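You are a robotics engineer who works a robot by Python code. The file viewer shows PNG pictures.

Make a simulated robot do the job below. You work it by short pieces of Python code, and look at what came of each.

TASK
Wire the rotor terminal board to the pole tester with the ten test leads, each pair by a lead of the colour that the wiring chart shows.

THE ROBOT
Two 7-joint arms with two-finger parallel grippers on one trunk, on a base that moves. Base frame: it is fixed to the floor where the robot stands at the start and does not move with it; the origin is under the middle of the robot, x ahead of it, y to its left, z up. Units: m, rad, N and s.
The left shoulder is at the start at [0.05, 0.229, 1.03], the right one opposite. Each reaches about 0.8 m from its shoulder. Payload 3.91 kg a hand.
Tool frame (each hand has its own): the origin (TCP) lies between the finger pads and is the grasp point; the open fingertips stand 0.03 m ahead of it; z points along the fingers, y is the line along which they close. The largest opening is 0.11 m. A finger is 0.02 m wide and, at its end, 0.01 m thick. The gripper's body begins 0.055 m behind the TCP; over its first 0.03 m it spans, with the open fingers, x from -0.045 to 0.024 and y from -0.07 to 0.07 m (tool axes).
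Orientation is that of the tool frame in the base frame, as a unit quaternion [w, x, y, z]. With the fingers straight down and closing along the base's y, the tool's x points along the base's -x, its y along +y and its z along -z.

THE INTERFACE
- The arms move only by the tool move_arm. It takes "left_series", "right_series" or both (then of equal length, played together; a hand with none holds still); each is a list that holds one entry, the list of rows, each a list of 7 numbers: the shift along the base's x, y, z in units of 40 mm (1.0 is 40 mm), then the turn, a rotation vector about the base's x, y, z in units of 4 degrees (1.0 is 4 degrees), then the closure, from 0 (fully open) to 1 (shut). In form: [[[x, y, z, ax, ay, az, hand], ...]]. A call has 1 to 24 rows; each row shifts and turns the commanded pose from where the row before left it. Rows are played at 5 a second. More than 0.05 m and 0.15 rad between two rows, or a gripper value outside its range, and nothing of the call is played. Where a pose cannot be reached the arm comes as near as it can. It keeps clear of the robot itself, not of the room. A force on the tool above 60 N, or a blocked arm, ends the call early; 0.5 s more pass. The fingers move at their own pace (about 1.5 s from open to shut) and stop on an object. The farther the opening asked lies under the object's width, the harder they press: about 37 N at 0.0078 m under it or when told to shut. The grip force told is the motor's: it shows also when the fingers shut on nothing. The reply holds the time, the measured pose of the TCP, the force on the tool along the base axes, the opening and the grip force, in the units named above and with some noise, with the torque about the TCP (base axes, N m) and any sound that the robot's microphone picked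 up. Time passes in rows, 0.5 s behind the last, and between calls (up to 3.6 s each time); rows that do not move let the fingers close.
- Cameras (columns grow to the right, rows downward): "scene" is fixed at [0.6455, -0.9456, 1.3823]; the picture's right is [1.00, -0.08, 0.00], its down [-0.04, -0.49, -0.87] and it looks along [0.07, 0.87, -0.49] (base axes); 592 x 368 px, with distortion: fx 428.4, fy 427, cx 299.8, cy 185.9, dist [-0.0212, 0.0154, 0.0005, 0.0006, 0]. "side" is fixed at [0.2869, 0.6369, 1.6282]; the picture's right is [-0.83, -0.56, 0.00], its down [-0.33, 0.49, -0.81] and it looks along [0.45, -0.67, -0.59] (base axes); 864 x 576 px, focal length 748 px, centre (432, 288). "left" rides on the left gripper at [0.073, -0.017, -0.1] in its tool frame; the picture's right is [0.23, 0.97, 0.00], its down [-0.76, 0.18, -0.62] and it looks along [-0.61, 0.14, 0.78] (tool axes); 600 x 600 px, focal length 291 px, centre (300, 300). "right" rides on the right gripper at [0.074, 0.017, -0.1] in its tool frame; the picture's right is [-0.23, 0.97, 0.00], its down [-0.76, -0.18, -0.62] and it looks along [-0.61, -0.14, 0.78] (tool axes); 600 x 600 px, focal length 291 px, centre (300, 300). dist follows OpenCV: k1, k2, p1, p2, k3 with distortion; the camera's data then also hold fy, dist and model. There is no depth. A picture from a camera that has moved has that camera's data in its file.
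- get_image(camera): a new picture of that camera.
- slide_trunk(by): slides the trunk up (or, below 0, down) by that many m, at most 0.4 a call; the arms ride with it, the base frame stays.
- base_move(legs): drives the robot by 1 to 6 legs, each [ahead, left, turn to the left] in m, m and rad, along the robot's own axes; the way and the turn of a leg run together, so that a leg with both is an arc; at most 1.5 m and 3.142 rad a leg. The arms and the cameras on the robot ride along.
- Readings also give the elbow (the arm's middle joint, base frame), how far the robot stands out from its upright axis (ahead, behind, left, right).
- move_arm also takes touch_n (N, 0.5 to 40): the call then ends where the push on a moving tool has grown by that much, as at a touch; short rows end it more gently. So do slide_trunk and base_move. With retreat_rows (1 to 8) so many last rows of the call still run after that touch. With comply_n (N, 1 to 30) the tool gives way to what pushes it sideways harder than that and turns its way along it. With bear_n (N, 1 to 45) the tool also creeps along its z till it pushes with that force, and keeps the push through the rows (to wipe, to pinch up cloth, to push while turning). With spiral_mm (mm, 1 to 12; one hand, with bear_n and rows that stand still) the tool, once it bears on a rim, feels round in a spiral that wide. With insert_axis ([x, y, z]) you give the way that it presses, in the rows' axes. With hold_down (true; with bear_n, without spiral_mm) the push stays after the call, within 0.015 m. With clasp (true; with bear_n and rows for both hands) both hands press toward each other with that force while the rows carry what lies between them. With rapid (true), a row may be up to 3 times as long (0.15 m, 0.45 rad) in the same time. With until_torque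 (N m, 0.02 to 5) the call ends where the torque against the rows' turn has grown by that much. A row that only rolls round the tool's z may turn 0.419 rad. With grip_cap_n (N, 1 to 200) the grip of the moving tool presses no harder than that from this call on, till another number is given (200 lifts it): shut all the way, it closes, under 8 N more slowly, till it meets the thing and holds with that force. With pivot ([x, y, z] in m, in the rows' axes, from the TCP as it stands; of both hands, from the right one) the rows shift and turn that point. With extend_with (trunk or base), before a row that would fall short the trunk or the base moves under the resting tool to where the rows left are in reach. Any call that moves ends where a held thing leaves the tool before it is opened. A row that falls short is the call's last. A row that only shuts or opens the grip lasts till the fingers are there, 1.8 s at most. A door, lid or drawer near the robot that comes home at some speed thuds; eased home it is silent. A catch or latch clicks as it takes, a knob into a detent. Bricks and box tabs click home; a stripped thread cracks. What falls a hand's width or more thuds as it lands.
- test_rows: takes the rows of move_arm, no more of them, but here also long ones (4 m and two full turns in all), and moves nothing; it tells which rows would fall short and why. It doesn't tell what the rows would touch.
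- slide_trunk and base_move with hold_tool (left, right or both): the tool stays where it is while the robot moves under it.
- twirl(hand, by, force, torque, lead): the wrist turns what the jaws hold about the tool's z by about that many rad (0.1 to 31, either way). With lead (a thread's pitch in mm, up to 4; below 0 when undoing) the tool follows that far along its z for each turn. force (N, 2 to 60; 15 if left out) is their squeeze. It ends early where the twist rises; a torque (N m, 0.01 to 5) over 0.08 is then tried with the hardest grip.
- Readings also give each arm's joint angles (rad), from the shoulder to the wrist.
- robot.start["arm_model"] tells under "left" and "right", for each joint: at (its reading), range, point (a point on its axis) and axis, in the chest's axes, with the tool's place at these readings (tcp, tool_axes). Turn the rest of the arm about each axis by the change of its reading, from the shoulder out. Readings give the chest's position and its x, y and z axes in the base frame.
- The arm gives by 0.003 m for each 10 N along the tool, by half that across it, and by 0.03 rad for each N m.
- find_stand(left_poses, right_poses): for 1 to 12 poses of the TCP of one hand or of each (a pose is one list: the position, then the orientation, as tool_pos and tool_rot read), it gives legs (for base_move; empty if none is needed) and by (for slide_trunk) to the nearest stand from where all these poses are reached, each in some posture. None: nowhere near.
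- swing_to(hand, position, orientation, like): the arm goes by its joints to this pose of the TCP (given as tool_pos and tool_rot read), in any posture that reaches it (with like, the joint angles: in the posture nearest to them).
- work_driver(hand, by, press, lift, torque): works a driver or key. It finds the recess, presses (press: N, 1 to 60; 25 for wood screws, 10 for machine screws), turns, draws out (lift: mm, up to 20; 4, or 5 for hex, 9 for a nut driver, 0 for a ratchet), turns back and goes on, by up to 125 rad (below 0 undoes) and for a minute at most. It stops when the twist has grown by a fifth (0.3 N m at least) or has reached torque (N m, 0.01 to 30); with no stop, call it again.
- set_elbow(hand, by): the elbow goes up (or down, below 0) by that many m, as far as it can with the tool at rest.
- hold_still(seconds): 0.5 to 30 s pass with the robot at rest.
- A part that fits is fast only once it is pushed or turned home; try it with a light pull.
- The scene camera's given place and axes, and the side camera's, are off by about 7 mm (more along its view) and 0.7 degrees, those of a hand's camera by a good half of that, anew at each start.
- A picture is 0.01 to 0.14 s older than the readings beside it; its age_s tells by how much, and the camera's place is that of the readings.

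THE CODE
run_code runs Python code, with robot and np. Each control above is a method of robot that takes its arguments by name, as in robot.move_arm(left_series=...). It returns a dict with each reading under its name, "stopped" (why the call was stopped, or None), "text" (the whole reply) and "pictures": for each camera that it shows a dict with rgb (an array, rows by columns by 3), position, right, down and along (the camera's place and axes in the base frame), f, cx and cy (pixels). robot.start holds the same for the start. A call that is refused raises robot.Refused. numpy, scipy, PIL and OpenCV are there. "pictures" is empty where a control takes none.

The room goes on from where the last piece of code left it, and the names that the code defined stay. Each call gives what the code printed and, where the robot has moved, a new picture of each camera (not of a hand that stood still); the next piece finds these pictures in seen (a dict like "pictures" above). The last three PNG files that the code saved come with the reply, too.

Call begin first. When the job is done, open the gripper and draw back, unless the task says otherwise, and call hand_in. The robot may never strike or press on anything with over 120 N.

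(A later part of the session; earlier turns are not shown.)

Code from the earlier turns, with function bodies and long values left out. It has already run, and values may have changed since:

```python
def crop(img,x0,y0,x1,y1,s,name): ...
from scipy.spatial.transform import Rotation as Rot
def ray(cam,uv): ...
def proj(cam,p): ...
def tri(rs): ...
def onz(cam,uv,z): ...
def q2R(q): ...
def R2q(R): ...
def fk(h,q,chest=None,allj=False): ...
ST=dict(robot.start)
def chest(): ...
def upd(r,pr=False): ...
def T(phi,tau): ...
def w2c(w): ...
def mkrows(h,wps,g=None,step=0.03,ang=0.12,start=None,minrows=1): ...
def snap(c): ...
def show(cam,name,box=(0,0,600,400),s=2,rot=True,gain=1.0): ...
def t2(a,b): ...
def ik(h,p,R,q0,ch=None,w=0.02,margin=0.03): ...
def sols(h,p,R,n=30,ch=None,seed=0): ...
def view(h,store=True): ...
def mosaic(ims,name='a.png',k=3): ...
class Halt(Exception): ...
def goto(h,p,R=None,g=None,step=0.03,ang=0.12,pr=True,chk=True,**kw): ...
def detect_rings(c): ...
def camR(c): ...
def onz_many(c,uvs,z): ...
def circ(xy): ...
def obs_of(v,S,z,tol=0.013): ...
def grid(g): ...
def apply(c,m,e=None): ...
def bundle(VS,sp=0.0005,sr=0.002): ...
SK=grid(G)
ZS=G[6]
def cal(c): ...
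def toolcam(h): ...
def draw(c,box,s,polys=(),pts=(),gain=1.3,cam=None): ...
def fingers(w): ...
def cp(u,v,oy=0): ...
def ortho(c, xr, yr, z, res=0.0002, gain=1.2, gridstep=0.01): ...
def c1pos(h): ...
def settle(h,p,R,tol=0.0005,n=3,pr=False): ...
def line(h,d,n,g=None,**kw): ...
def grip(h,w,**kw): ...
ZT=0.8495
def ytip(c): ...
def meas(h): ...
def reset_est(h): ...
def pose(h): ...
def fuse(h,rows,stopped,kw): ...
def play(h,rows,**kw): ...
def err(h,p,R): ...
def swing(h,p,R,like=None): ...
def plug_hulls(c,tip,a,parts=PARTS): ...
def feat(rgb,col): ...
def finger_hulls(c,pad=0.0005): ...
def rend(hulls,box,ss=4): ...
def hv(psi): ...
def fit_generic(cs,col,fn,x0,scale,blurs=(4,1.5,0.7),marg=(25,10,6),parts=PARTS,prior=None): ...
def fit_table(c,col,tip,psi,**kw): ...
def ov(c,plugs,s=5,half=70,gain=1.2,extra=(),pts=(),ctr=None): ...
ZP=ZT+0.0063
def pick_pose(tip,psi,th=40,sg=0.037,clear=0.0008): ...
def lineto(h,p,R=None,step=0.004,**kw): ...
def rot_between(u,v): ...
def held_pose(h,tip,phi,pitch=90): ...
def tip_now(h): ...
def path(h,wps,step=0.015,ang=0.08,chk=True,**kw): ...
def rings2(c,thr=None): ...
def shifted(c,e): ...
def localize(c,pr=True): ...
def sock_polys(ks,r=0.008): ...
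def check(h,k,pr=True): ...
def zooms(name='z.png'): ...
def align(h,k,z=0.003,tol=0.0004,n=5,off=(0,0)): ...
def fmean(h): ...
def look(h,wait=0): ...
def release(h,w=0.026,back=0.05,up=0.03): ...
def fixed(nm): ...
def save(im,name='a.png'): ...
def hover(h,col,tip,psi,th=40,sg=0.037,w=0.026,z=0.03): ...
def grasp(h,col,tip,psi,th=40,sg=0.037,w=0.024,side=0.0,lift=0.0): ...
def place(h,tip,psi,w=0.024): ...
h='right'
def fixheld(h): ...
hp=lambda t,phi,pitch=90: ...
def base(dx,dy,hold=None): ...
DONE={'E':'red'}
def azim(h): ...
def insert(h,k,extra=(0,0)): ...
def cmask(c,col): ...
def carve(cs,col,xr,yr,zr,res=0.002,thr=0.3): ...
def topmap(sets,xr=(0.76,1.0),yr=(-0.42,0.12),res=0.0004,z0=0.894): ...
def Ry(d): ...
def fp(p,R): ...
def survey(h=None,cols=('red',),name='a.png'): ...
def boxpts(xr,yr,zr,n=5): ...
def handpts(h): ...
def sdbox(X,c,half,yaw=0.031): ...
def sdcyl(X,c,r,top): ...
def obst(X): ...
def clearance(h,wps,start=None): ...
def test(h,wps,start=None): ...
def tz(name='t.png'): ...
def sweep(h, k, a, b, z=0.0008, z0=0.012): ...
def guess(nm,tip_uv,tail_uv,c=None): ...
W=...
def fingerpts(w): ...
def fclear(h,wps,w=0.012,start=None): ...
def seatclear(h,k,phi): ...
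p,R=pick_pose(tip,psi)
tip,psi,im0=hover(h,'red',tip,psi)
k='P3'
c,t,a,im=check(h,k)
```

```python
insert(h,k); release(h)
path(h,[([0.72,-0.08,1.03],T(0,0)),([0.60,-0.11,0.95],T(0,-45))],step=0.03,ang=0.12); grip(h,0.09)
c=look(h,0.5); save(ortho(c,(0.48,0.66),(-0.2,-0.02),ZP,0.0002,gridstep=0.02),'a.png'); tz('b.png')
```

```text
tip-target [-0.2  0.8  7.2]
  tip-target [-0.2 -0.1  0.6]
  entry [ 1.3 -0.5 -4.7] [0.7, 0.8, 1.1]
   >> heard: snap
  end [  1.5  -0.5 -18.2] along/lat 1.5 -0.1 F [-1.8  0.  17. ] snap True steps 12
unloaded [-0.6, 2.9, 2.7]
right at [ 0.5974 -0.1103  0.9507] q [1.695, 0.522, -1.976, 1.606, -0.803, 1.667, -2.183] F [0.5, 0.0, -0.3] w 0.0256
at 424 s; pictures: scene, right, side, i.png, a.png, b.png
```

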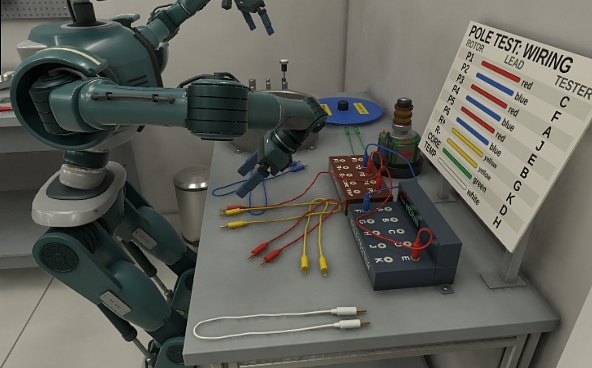

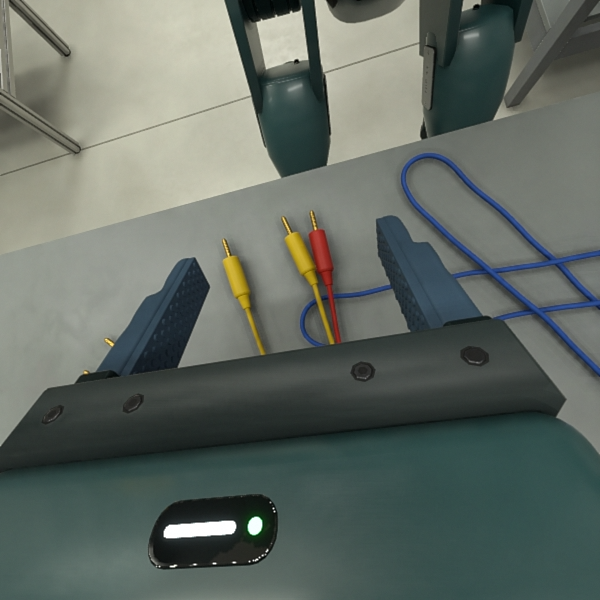

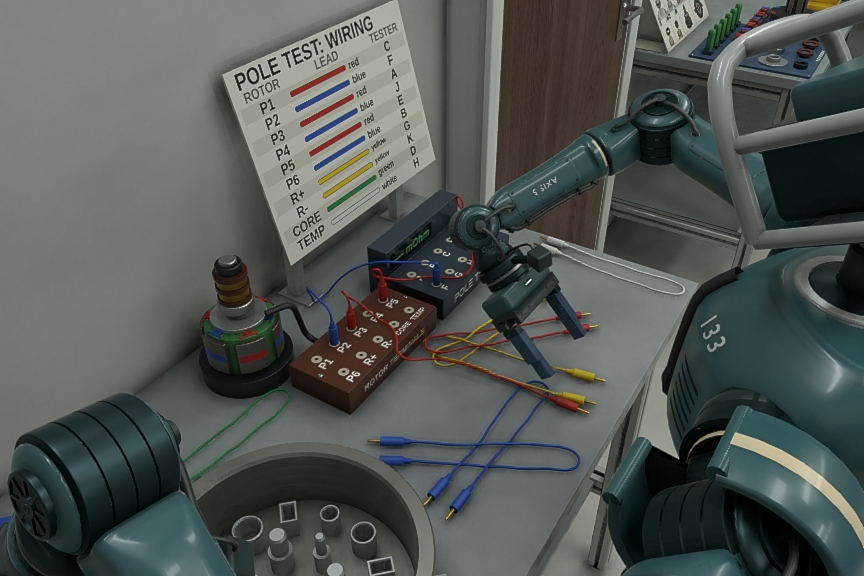

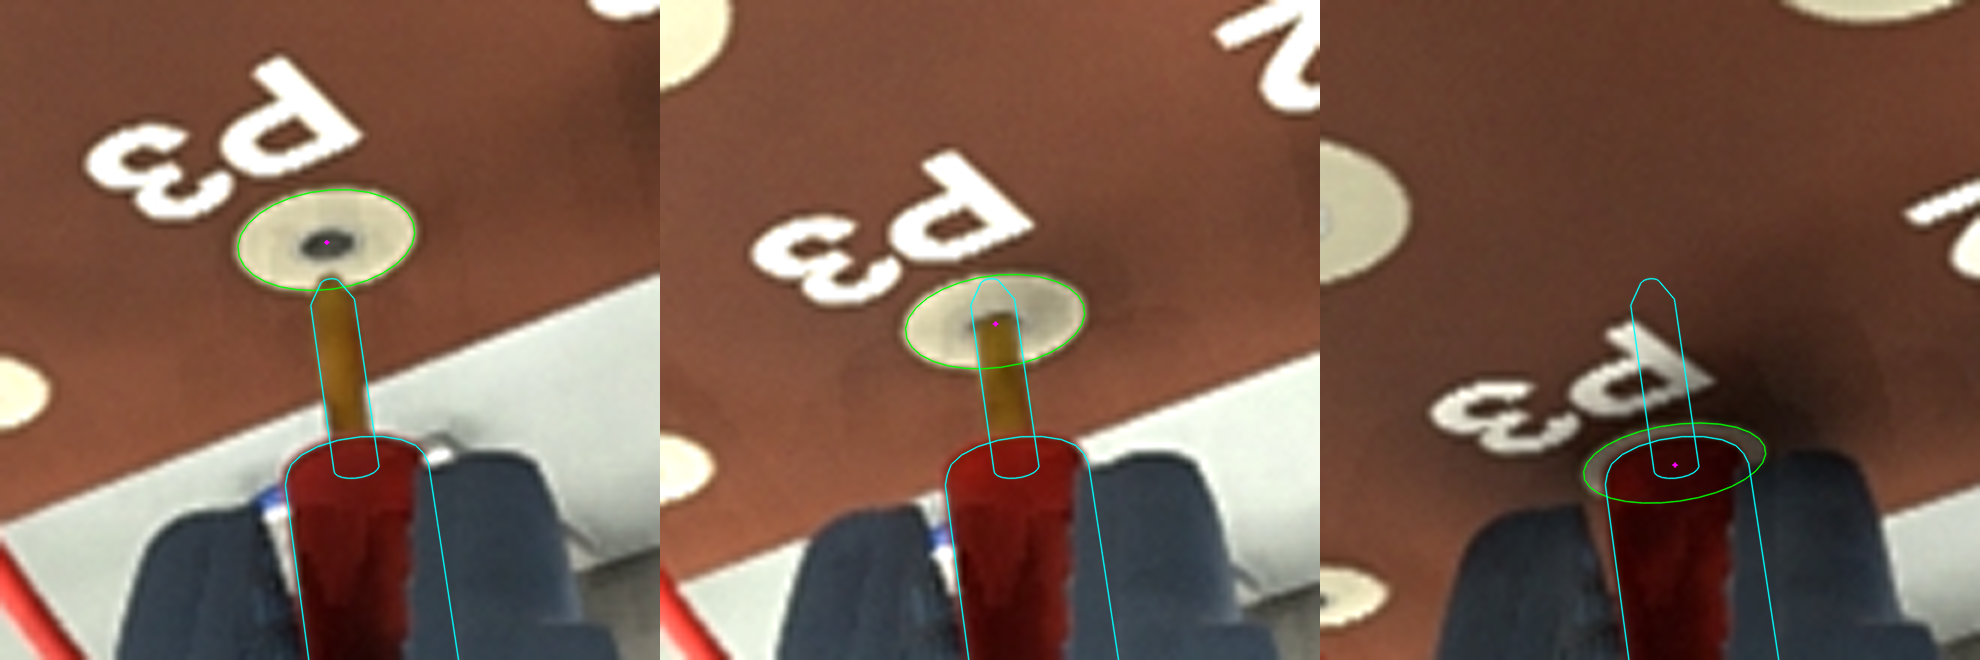

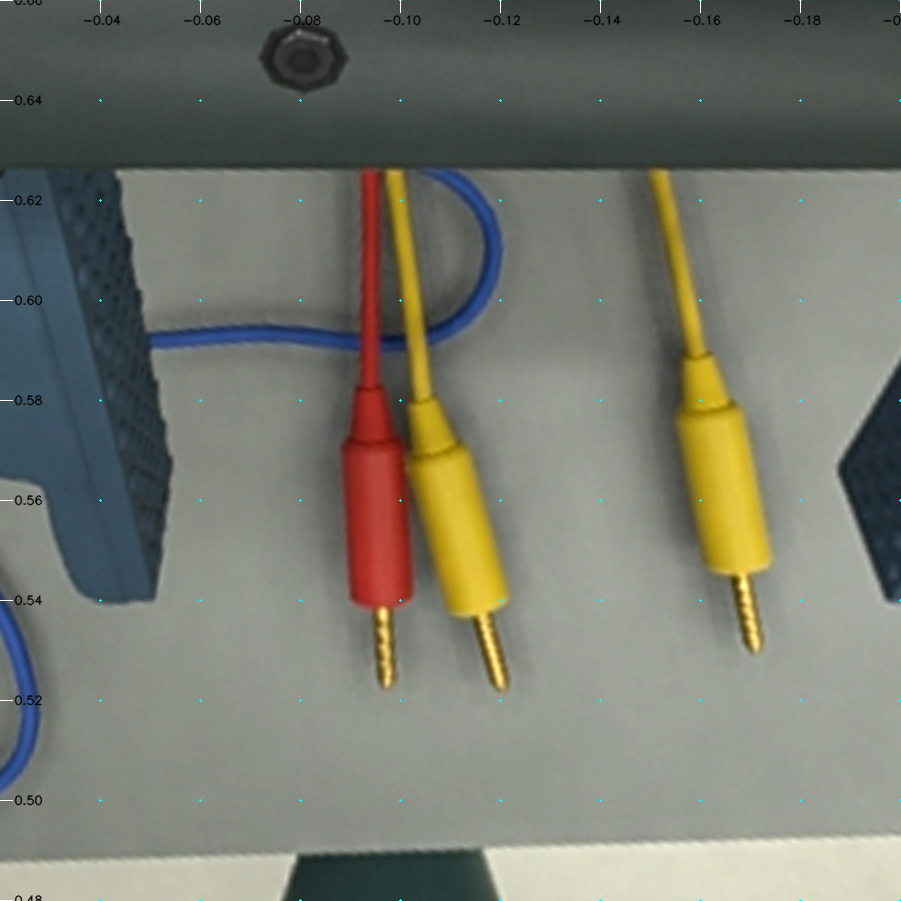

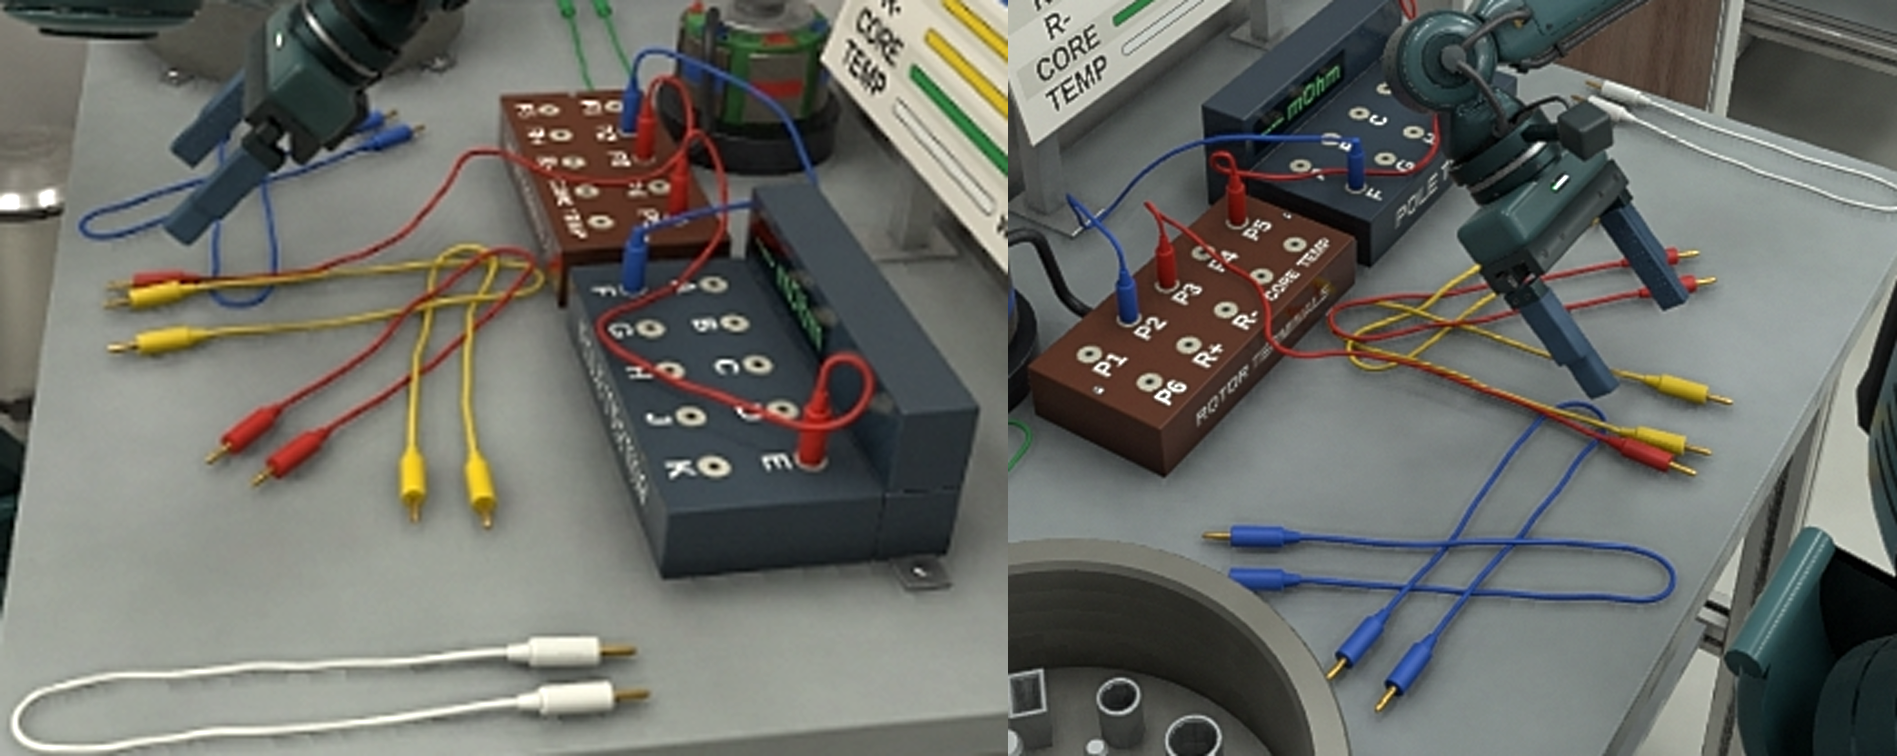

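```python
def shift_by_pin(h,col,tip,psi,d,w=0.009,side=0.0,th=80,sg=0.0135,dpsi=0):
    p,R=pick_pose(tip,psi,th,sg)
    path(h,[(p+[0,0,0.025],R)],step=0.02,ang=0.12); grip(h,0.04)
    c=look(h,0.5); tip,psi,qq=fit_table(c,col,tip,psi,blurs=(1.5,0.7),marg=(6,4)); print(tip,psi,qq); a=ov(c,[(tip,hv(psi))],s=4,half=80)
    p,R=pick_pose(tip,psi,th,sg); p=p+R[:,1]*side
    lineto(h,p+[0,0,0.014],R); grip(h,w)
    r=lineto(h,p,R,step=0.0015,touch_n=3)
    c=look(h); b=ov(c,[(tip,hv(psi))],s=4,half=80); save(np.hstack([a,b]),'i.png')
    if r['stopped'] and c1pos(h)[2]-ZT>0.003: raise Halt('finger landed on something')
    grip(h,0.0); print('w',ST[h+'_gripper_width'])
    line(h,[0,0,0.002],1)
    p,R=pose(h); Rz=Rot.from_euler('z',dpsi,degrees=True).as_matrix(); t3=np.array([tip[0],tip[1],p[2]])
    lineto(h,t3+Rz@(p-t3)+[d[0],d[1],0],Rz@R,step=0.005,touch_n=4); line(h,[0,0,-0.002],1); grip(h,w+0.002); line(h,[0,0,0.025],4)
    return tip[:2]+np.array(d),psi+dpsi
tip,psi=shift_by_pin(h,'red',(0.522,-0.097),184,(0.004,0.032),side=0.0005)
tip,psi,im0=hover(h,'red',tip,psi); save(im0)
```

```text
right at [ 0.5323 -0.0974  0.9067] q [1.848, 0.611, -2.068, 2.257, -1.417, 1.185, -1.689] F [0.5, 0.8, -0.1] w 0.0899
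[ 0.5233 -0.0976  0.8558] 182.64974922995785 0.09823596477508545
STOPPED: stopped in row 9 (right hand): the force on the tool changed by as much as was asked; the commanded pose now lies on the row's line, as far along as the tool got
w 0.0028
plug [ 0.529  -0.0669  0.8558] 181.9 q 0.029
at 440 s; pictures: scene, right, side, i.png, a.png
```

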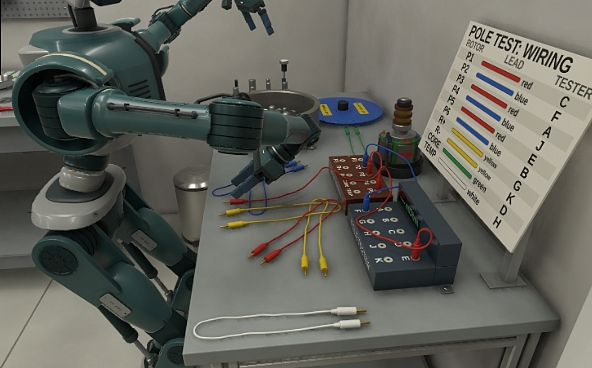

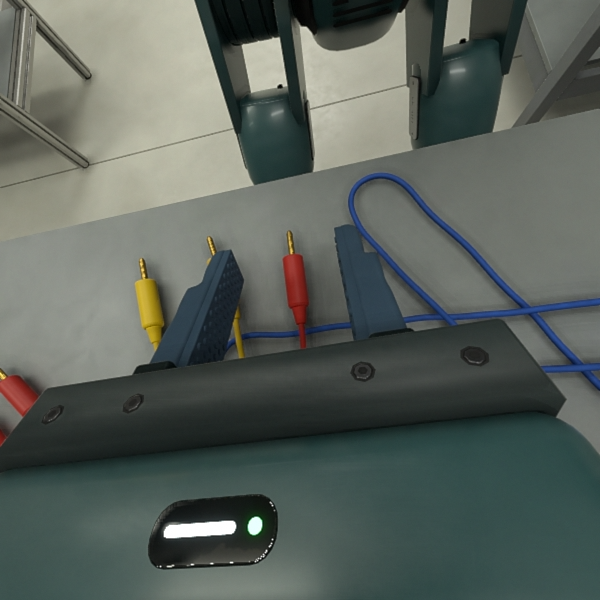

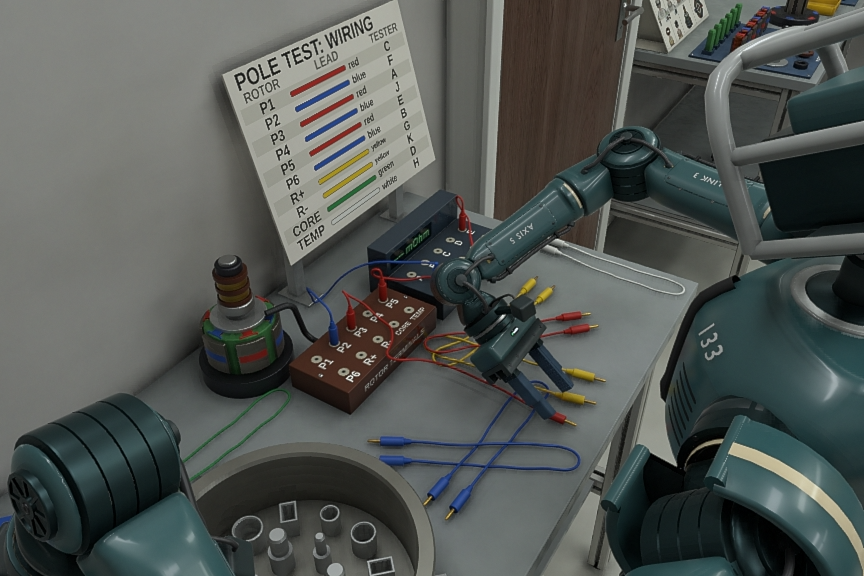

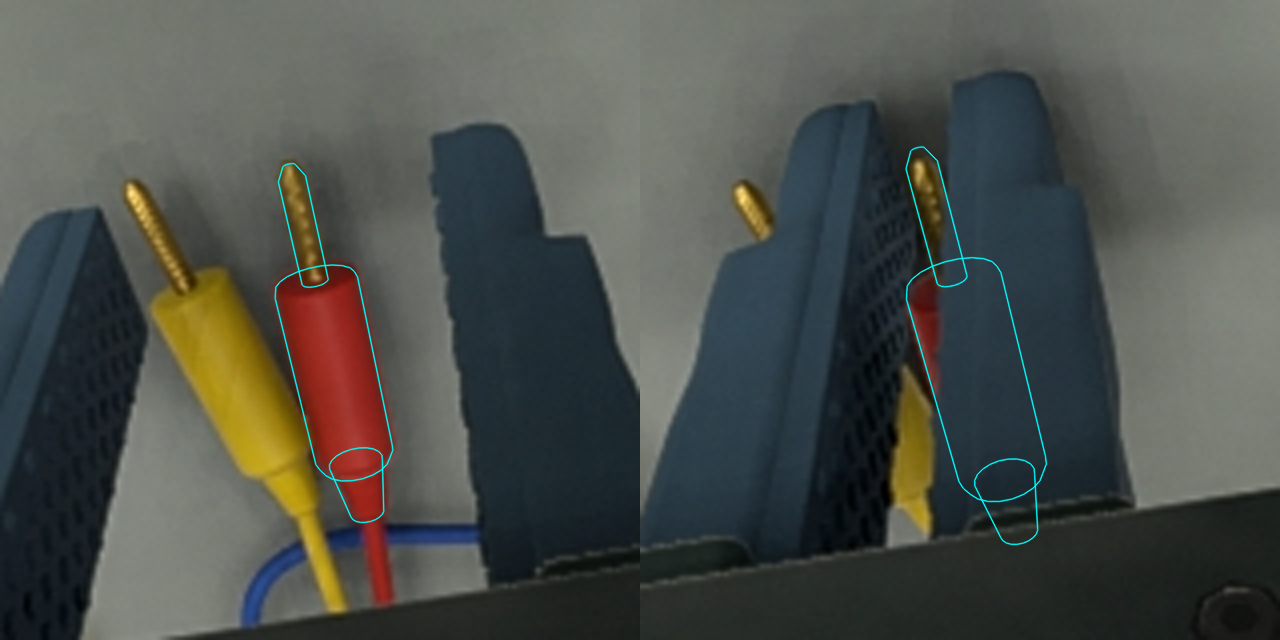

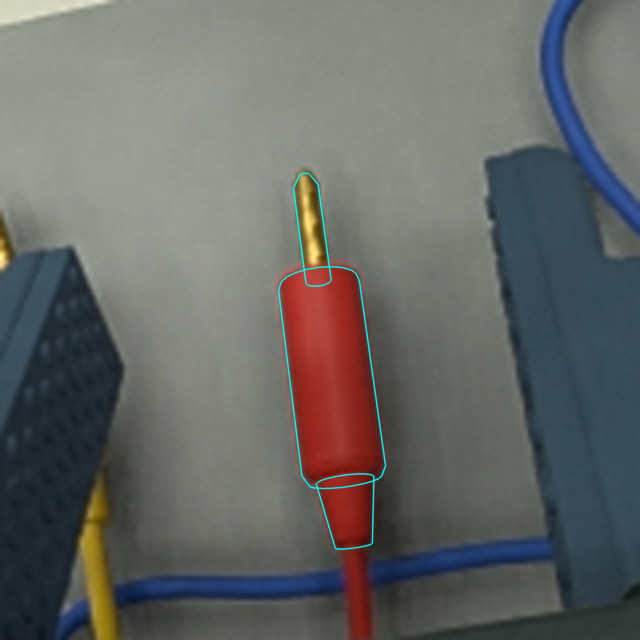

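```python
im=grasp(h,'red',tip,psi,lift=0.04); fixheld(h); save(im)
k='A'; print([(ph,seatclear(h,k,ph)) for ph in(0,15,25)])
path(h,[hp([0.62,-0.06,0.98],0,25),hp([0.76,-0.06,1.10],0,70),hp([0.88,-0.07,1.18],0),hp([0.93,-0.12,1.12],5),hp([0.925,-0.16,1.02],10),hp(SK[k]+[0.003,-0.003,0.06],20),hp(SK[k]+[0,0,0.012],20)],step=0.012)
c,t,a,im=check(h,k); zooms('b.png'); save(im,'c.png')
```

```text
held {'tip': array([ 0.0184, -0.0004,  0.0553]), 'a': array([ 0.6432, -0.0163,  0.7655]), 'col': 'red'} w 0.0111 q 0.009 c1 height 0.8 F [-0.8, 1.1, 0.2]
[(0, ((0.01, 'F', 0), (0.0273, 'plugF', 0))), (15, ((0.0036, 'F', 0), (0.0287, 'plugF', 0))), (25, ((0.0021, 'F', 0), (0.0302, 'plugF', 0)))]
right at [ 0.8783 -0.1936  0.9596] q [1.726, 0.768, -1.96, 1.522, -1.829, 0.668, -2.55] F [0.6, -0.9, 0.2] w 0.0114
loc ['P4', 'CORE', 'TEMP', 'B', 'C', 'G'] d mm [ 0.6 -0.6 -0.5] deg [-0.09 -0.11 -0.01] rms px 0.08
tip-socket mm [ 1.7  1.1 11. ] axis [ 0.004 -0.002 -1.   ] F [0.6, -0.9, 0.2] w 0.0114
at 461 s; pictures: scene, right, side, a.png, b.png, c.png
```

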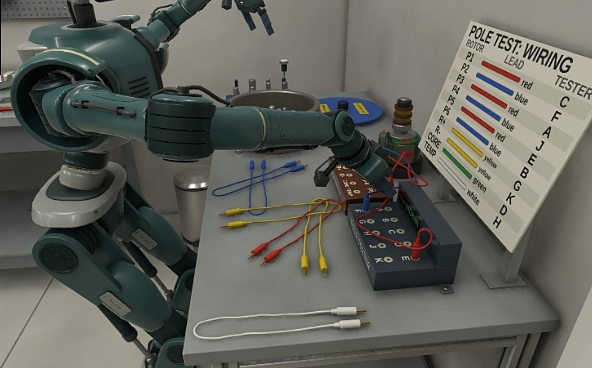

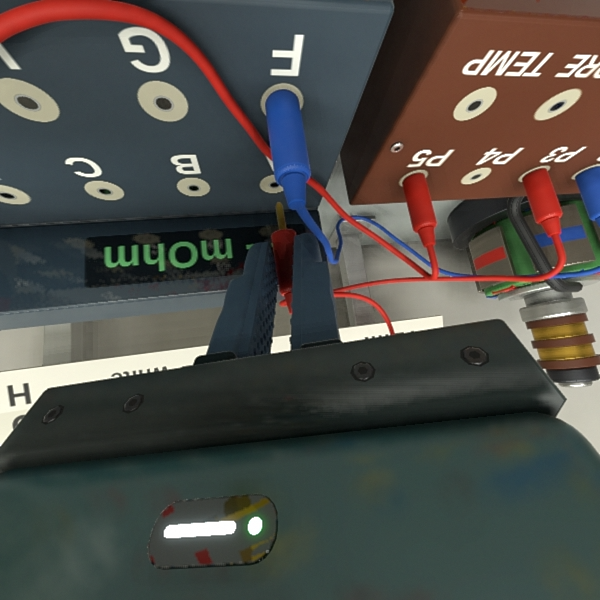

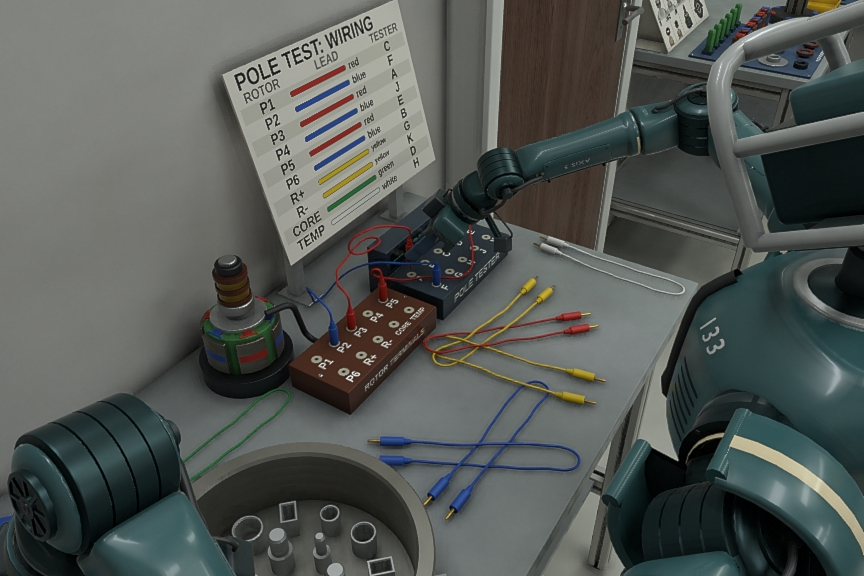

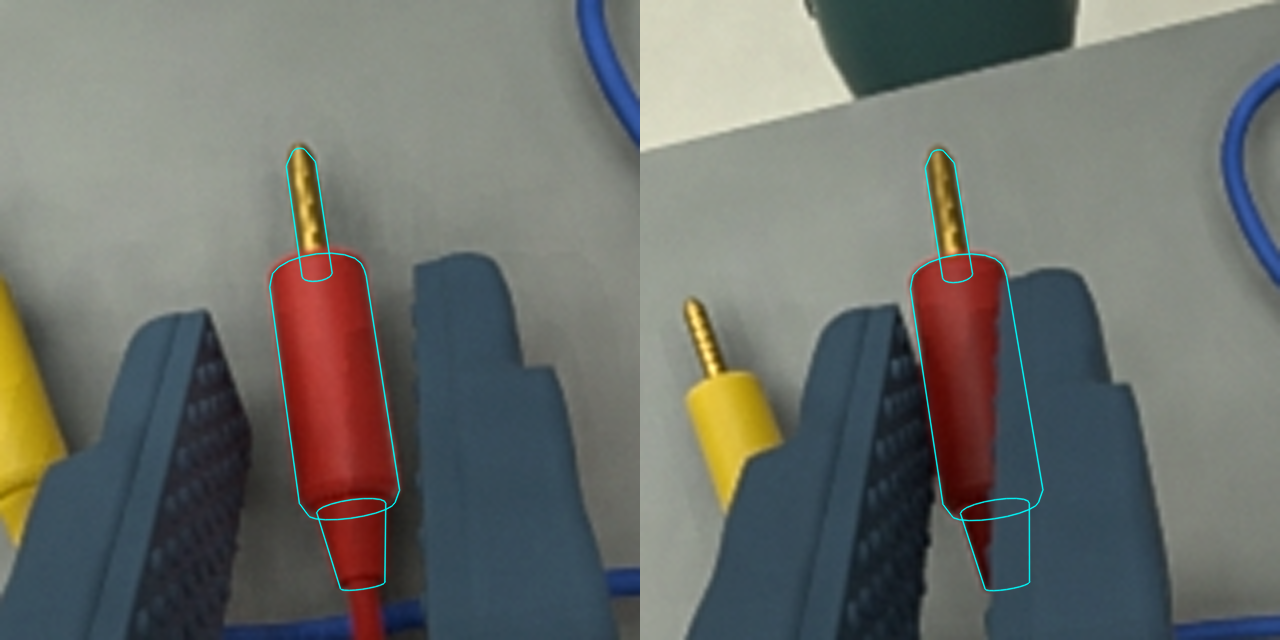

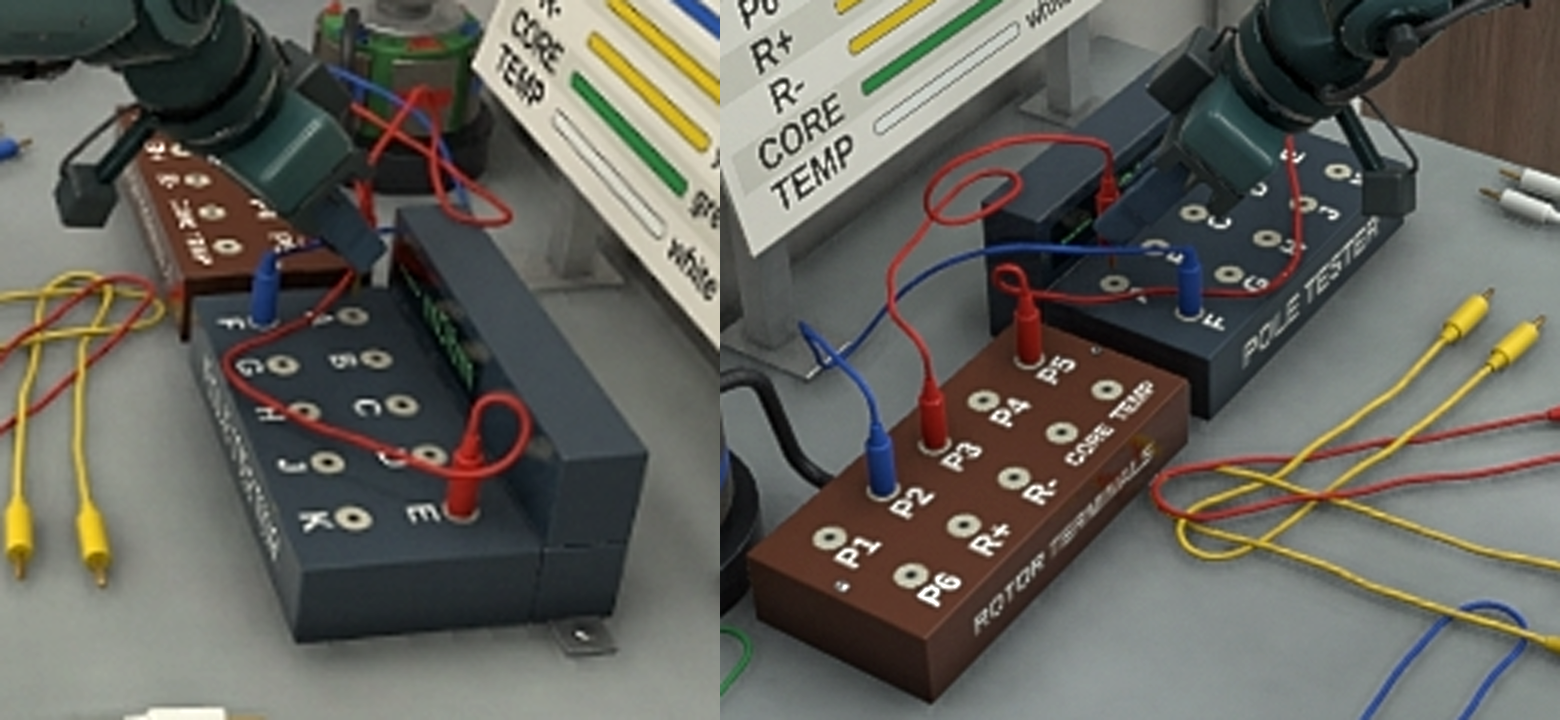

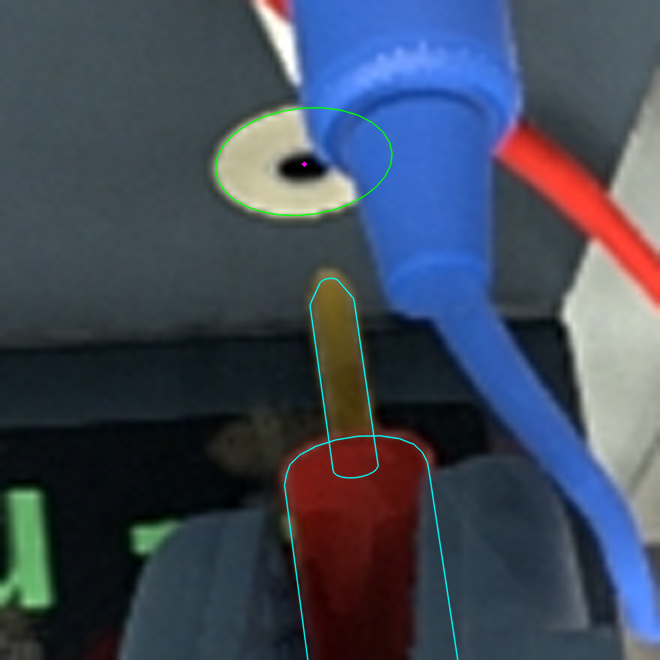

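```python
path(h,[hp(SK[k]+[0,0,0.012],2)],step=0.01,ang=0.06)
insert(h,k); release(h,w=0.024); zooms('a.png')
```

```text
right at [ 0.8763 -0.189   0.9605] q [1.768, 0.696, -1.995, 1.578, -2.07, 0.853, -2.021] F [0.2, -0.9, 0.3] w 0.0114
  tip-target [-1.1 -1.7  9.5]
  tip-target [-0.4  0.1 -0.7]
  entry [ 1.2 -0.2 -4. ] [1.7, -0.7, 1.2]
   >> heard: snap
  end [  1.4  -0.3 -18. ] along/lat 1.3 -0.3 F [-2.9 -3.5 15.7] snap True steps 11
unloaded [3.5, 0.1, 0.1]
at 478 s; pictures: scene, right, side, i.png, a.png
```

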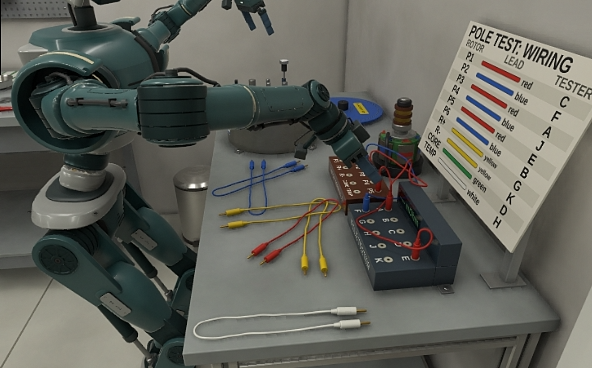

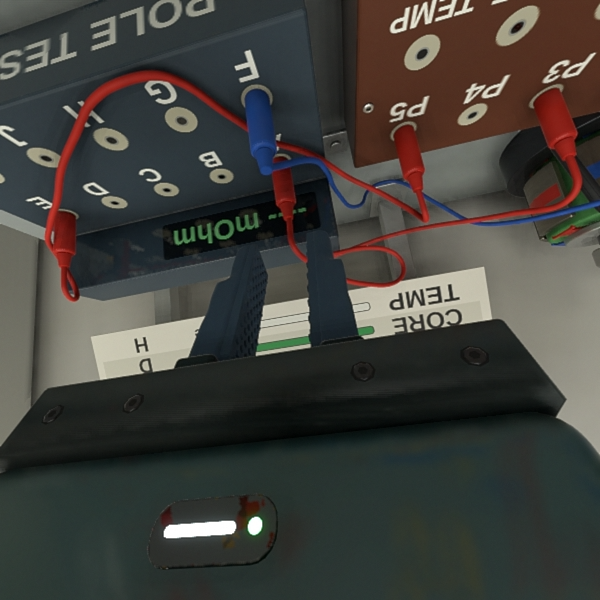

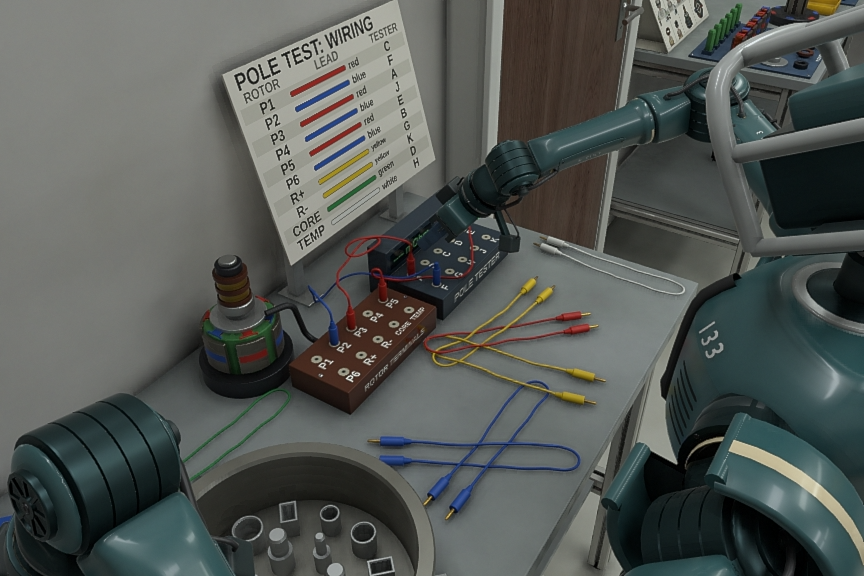

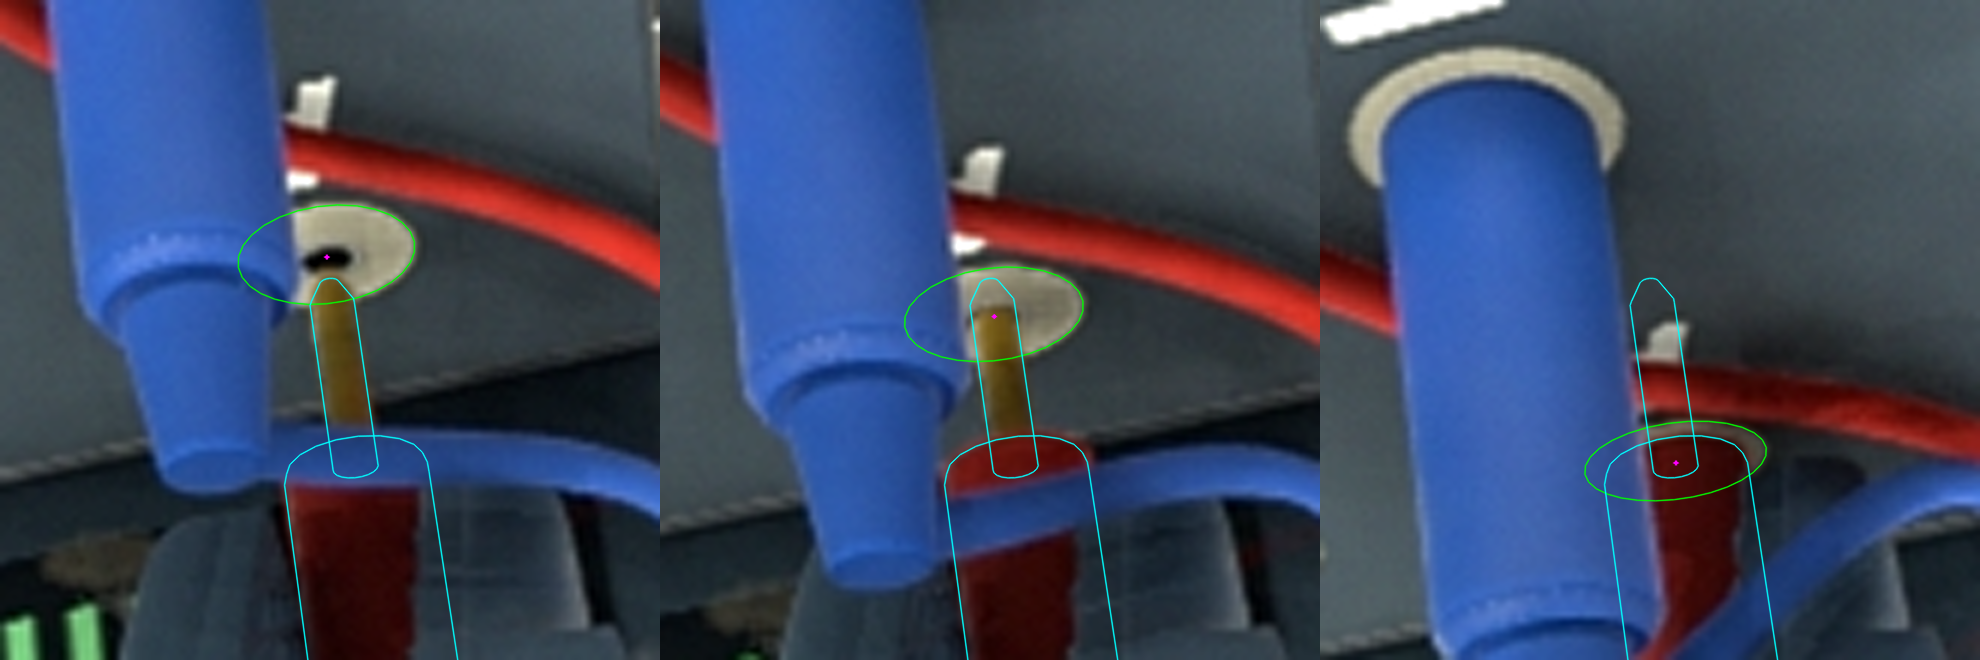

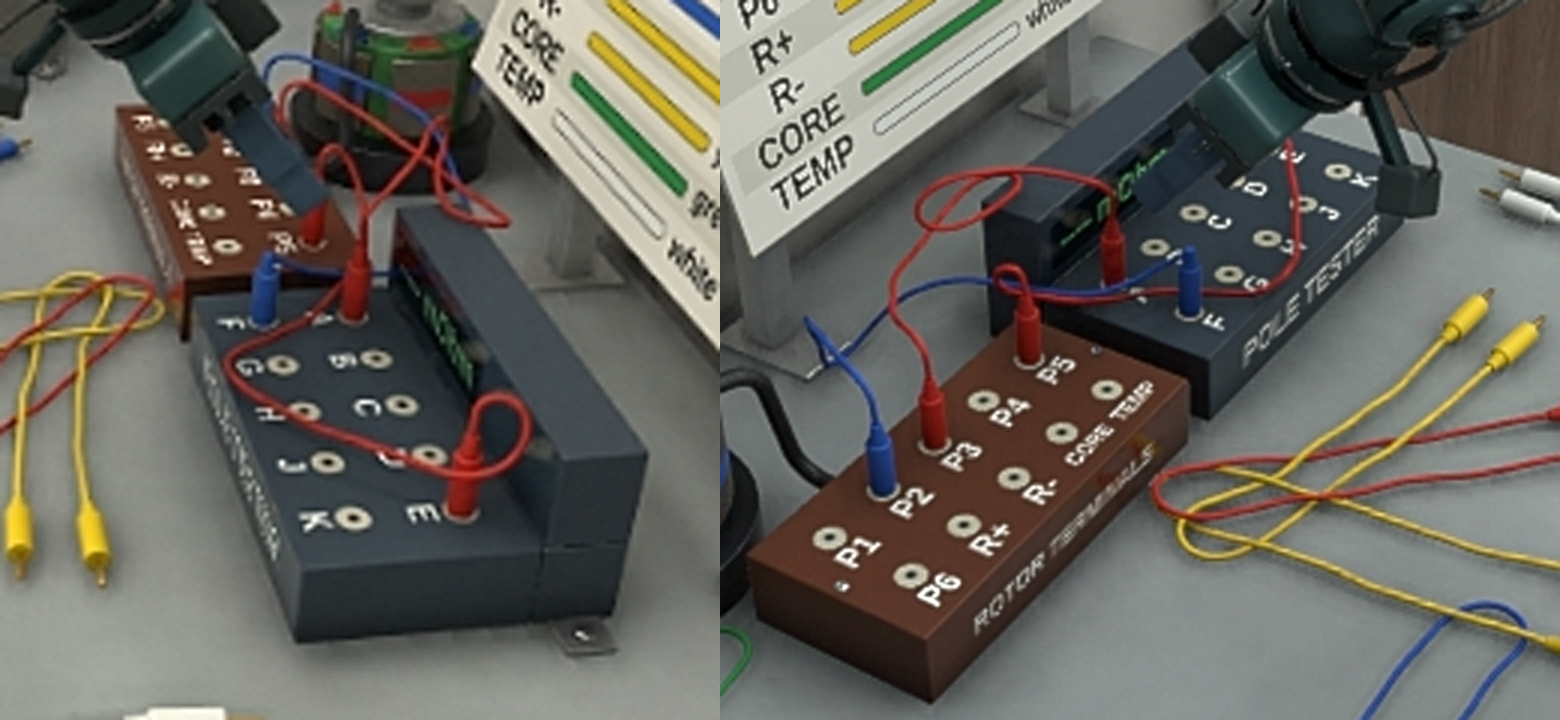

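```python
path(h,[([0.72,-0.2,1.04],T(10,0))],step=0.03,ang=0.12)
tip,psi=(0.593,-0.287),222
p,R=pick_pose(tip,psi); print(test(h,[(p+[0,0,0.07],R),(p,R)]))
def scan(h,p,R,ys=np.arange(-0.3,0.3,0.06),x=0.247):
    for y in ys:
        s=sols(h,p,R,10,ch=(np.array([x,y,1.149]),np.eye(3)))
        A=[t for t in s if t[1][5]>0 and t[1][2]<-1]; B=[t for t in s if t[1][5]<0 and t[1][2]<-0.5]
        print(round(y,2),'A',(round(A[0][0],2),A[0][1].round(2)) if A else None,'B',(round(B[0][0],2),B[0][1].round(2)) if B else None)
scan(h,p,R)
```

```text
right at [ 0.7197 -0.2002  1.0398] q [1.97, 0.799, -1.873, 1.716, -1.297, 1.52, -2.447] F [-0.9, 0.7, 0.0] w 0.0238
every row is in reach
-0.3 A None B None
-0.24 A (np.float64(0.07), array([ 1.54, -0.23, -2.15,  0.92, -0.94,  1.93, -2.82])) B (np.float64(0.12), array([ 1.59, -0.27, -2.27,  0.92,  2.31, -1.88,  0.28]))
-0.18 A (np.float64(0.12), array([ 1.58, -0.03, -2.13,  1.15, -1.01,  1.89, -2.79])) B (np.float64(0.18), array([ 1.64, -0.07, -2.25,  1.15,  2.24, -1.82,  0.3 ]))
-0.12 A (np.float64(0.14), array([ 1.6 ,  0.15, -2.14,  1.31, -1.08,  1.86, -2.81])) B (np.float64(0.24), array([ 1.71,  0.07, -2.32,  1.31,  2.21, -1.75,  0.26]))
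-0.06 A (np.float64(0.11), array([ 1.59,  0.33, -2.09,  1.43, -1.21,  1.9 , -2.84])) B (np.float64(0.19), array([ 1.75,  0.21, -2.37,  1.42,  2.14, -1.71,  0.21]))
0.0 A (np.float64(0.08), array([ 1.58,  0.5 , -2.07,  1.5 , -1.32,  1.93, -2.91])) B (np.float64(0.16), array([ 1.77,  0.36, -2.4 ,  1.5 ,  2.04, -1.71,  0.15]))
0.06 A None B (np.float64(0.07), array([ 1.82,  0.47, -2.49,  1.52,  1.98, -1.67,  0.05]))
0.12 A None B None
0.18 A None B None
0.24 A None B None
at 480 s; pictures: scene, right, side
```

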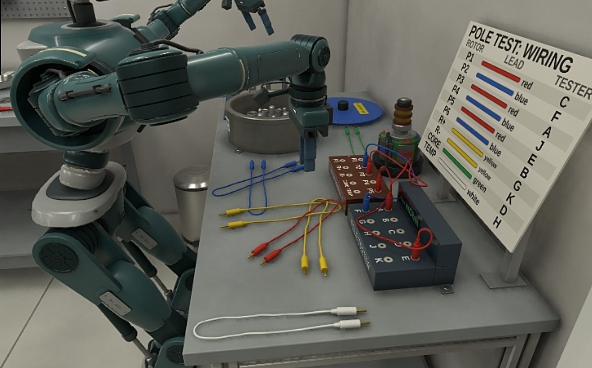

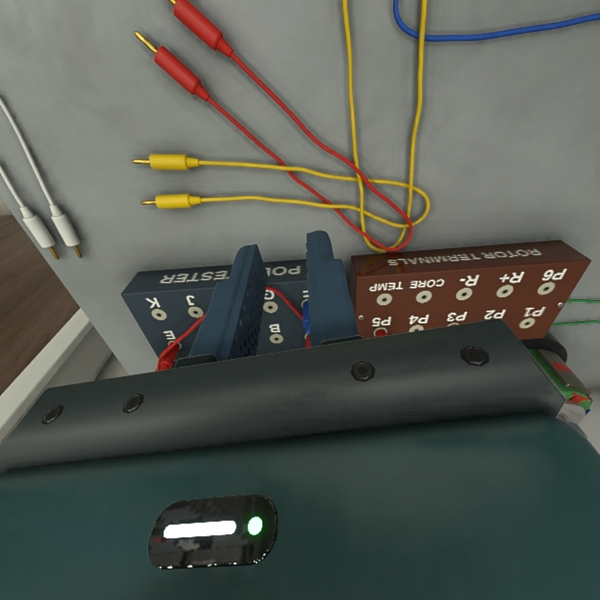

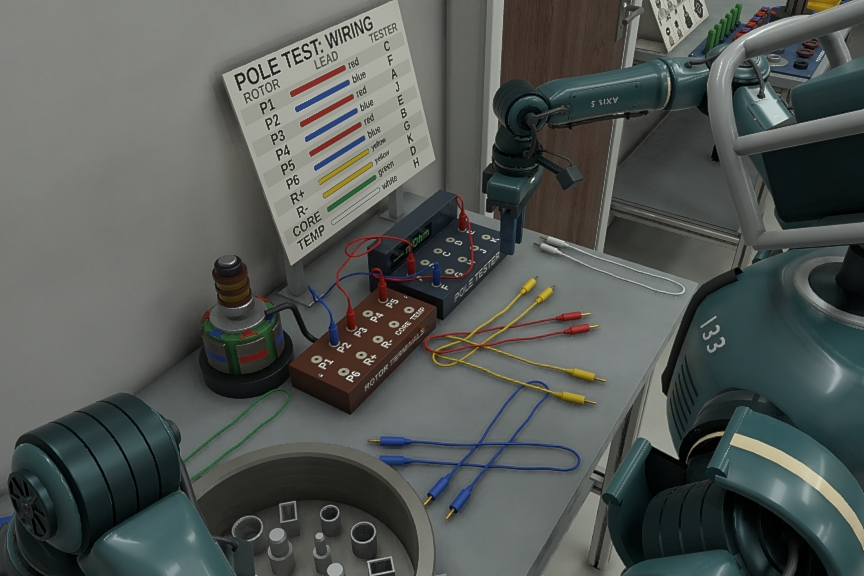

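```python
path(h,[(p+[0,0,0.07],R)],step=0.03,ang=0.1)
tip,psi,im0=hover(h,'red',tip,psi)
im=grasp(h,'red',tip,psi,lift=0.04); fixheld(h); save(np.hstack([im0,im]))
k='P1'; print([(ph,seatclear(h,k,ph)) for ph in(0,-15,-30)])
path(h,[hp([0.64,-0.20,0.98],25,30),hp([0.72,-0.09,1.0],0,70),hp([0.79,-0.01,0.99],-15)],step=0.012); tz('b.png')
print(test(h,[hp(SK[k]+[0,0,0.05],-25),hp(SK[k]+[0,0,-0.02],-25)]))
```

```text
right at [ 0.6325 -0.2524  0.9472] q [1.766, 0.574, -2.126, 1.599, -1.236, 1.984, -2.939] F [1.1, -0.1, 0.1] w 0.0238
plug [ 0.5944 -0.286   0.8558] 229.5 q 0.027
held {'tip': array([ 0.0182, -0.0005,  0.0548]), 'a': array([ 0.6434, -0.0131,  0.7654]), 'col': 'red'} w 0.011 q 0.033 c1 height 0.7 F [0.1, 0.4, -0.3]
[(0, ((0.0105, 'P2', 0), (0.0605, 'plugP2', 0))), (-15, ((0.0122, 'P2', 0), (0.0623, 'board', 0))), (-30, ((0.0146, 'P2', 0), (0.0343, 'pot', 0)))]
right at [ 0.77   -0.0033  1.0429] q [2.023, 0.192, -1.965, 1.724, -1.869, 1.351, -1.304] F [0.2, 0.4, -0.3] w 0.011
every row is in reach
at 497 s; pictures: scene, right, side, a.png, b.png
```

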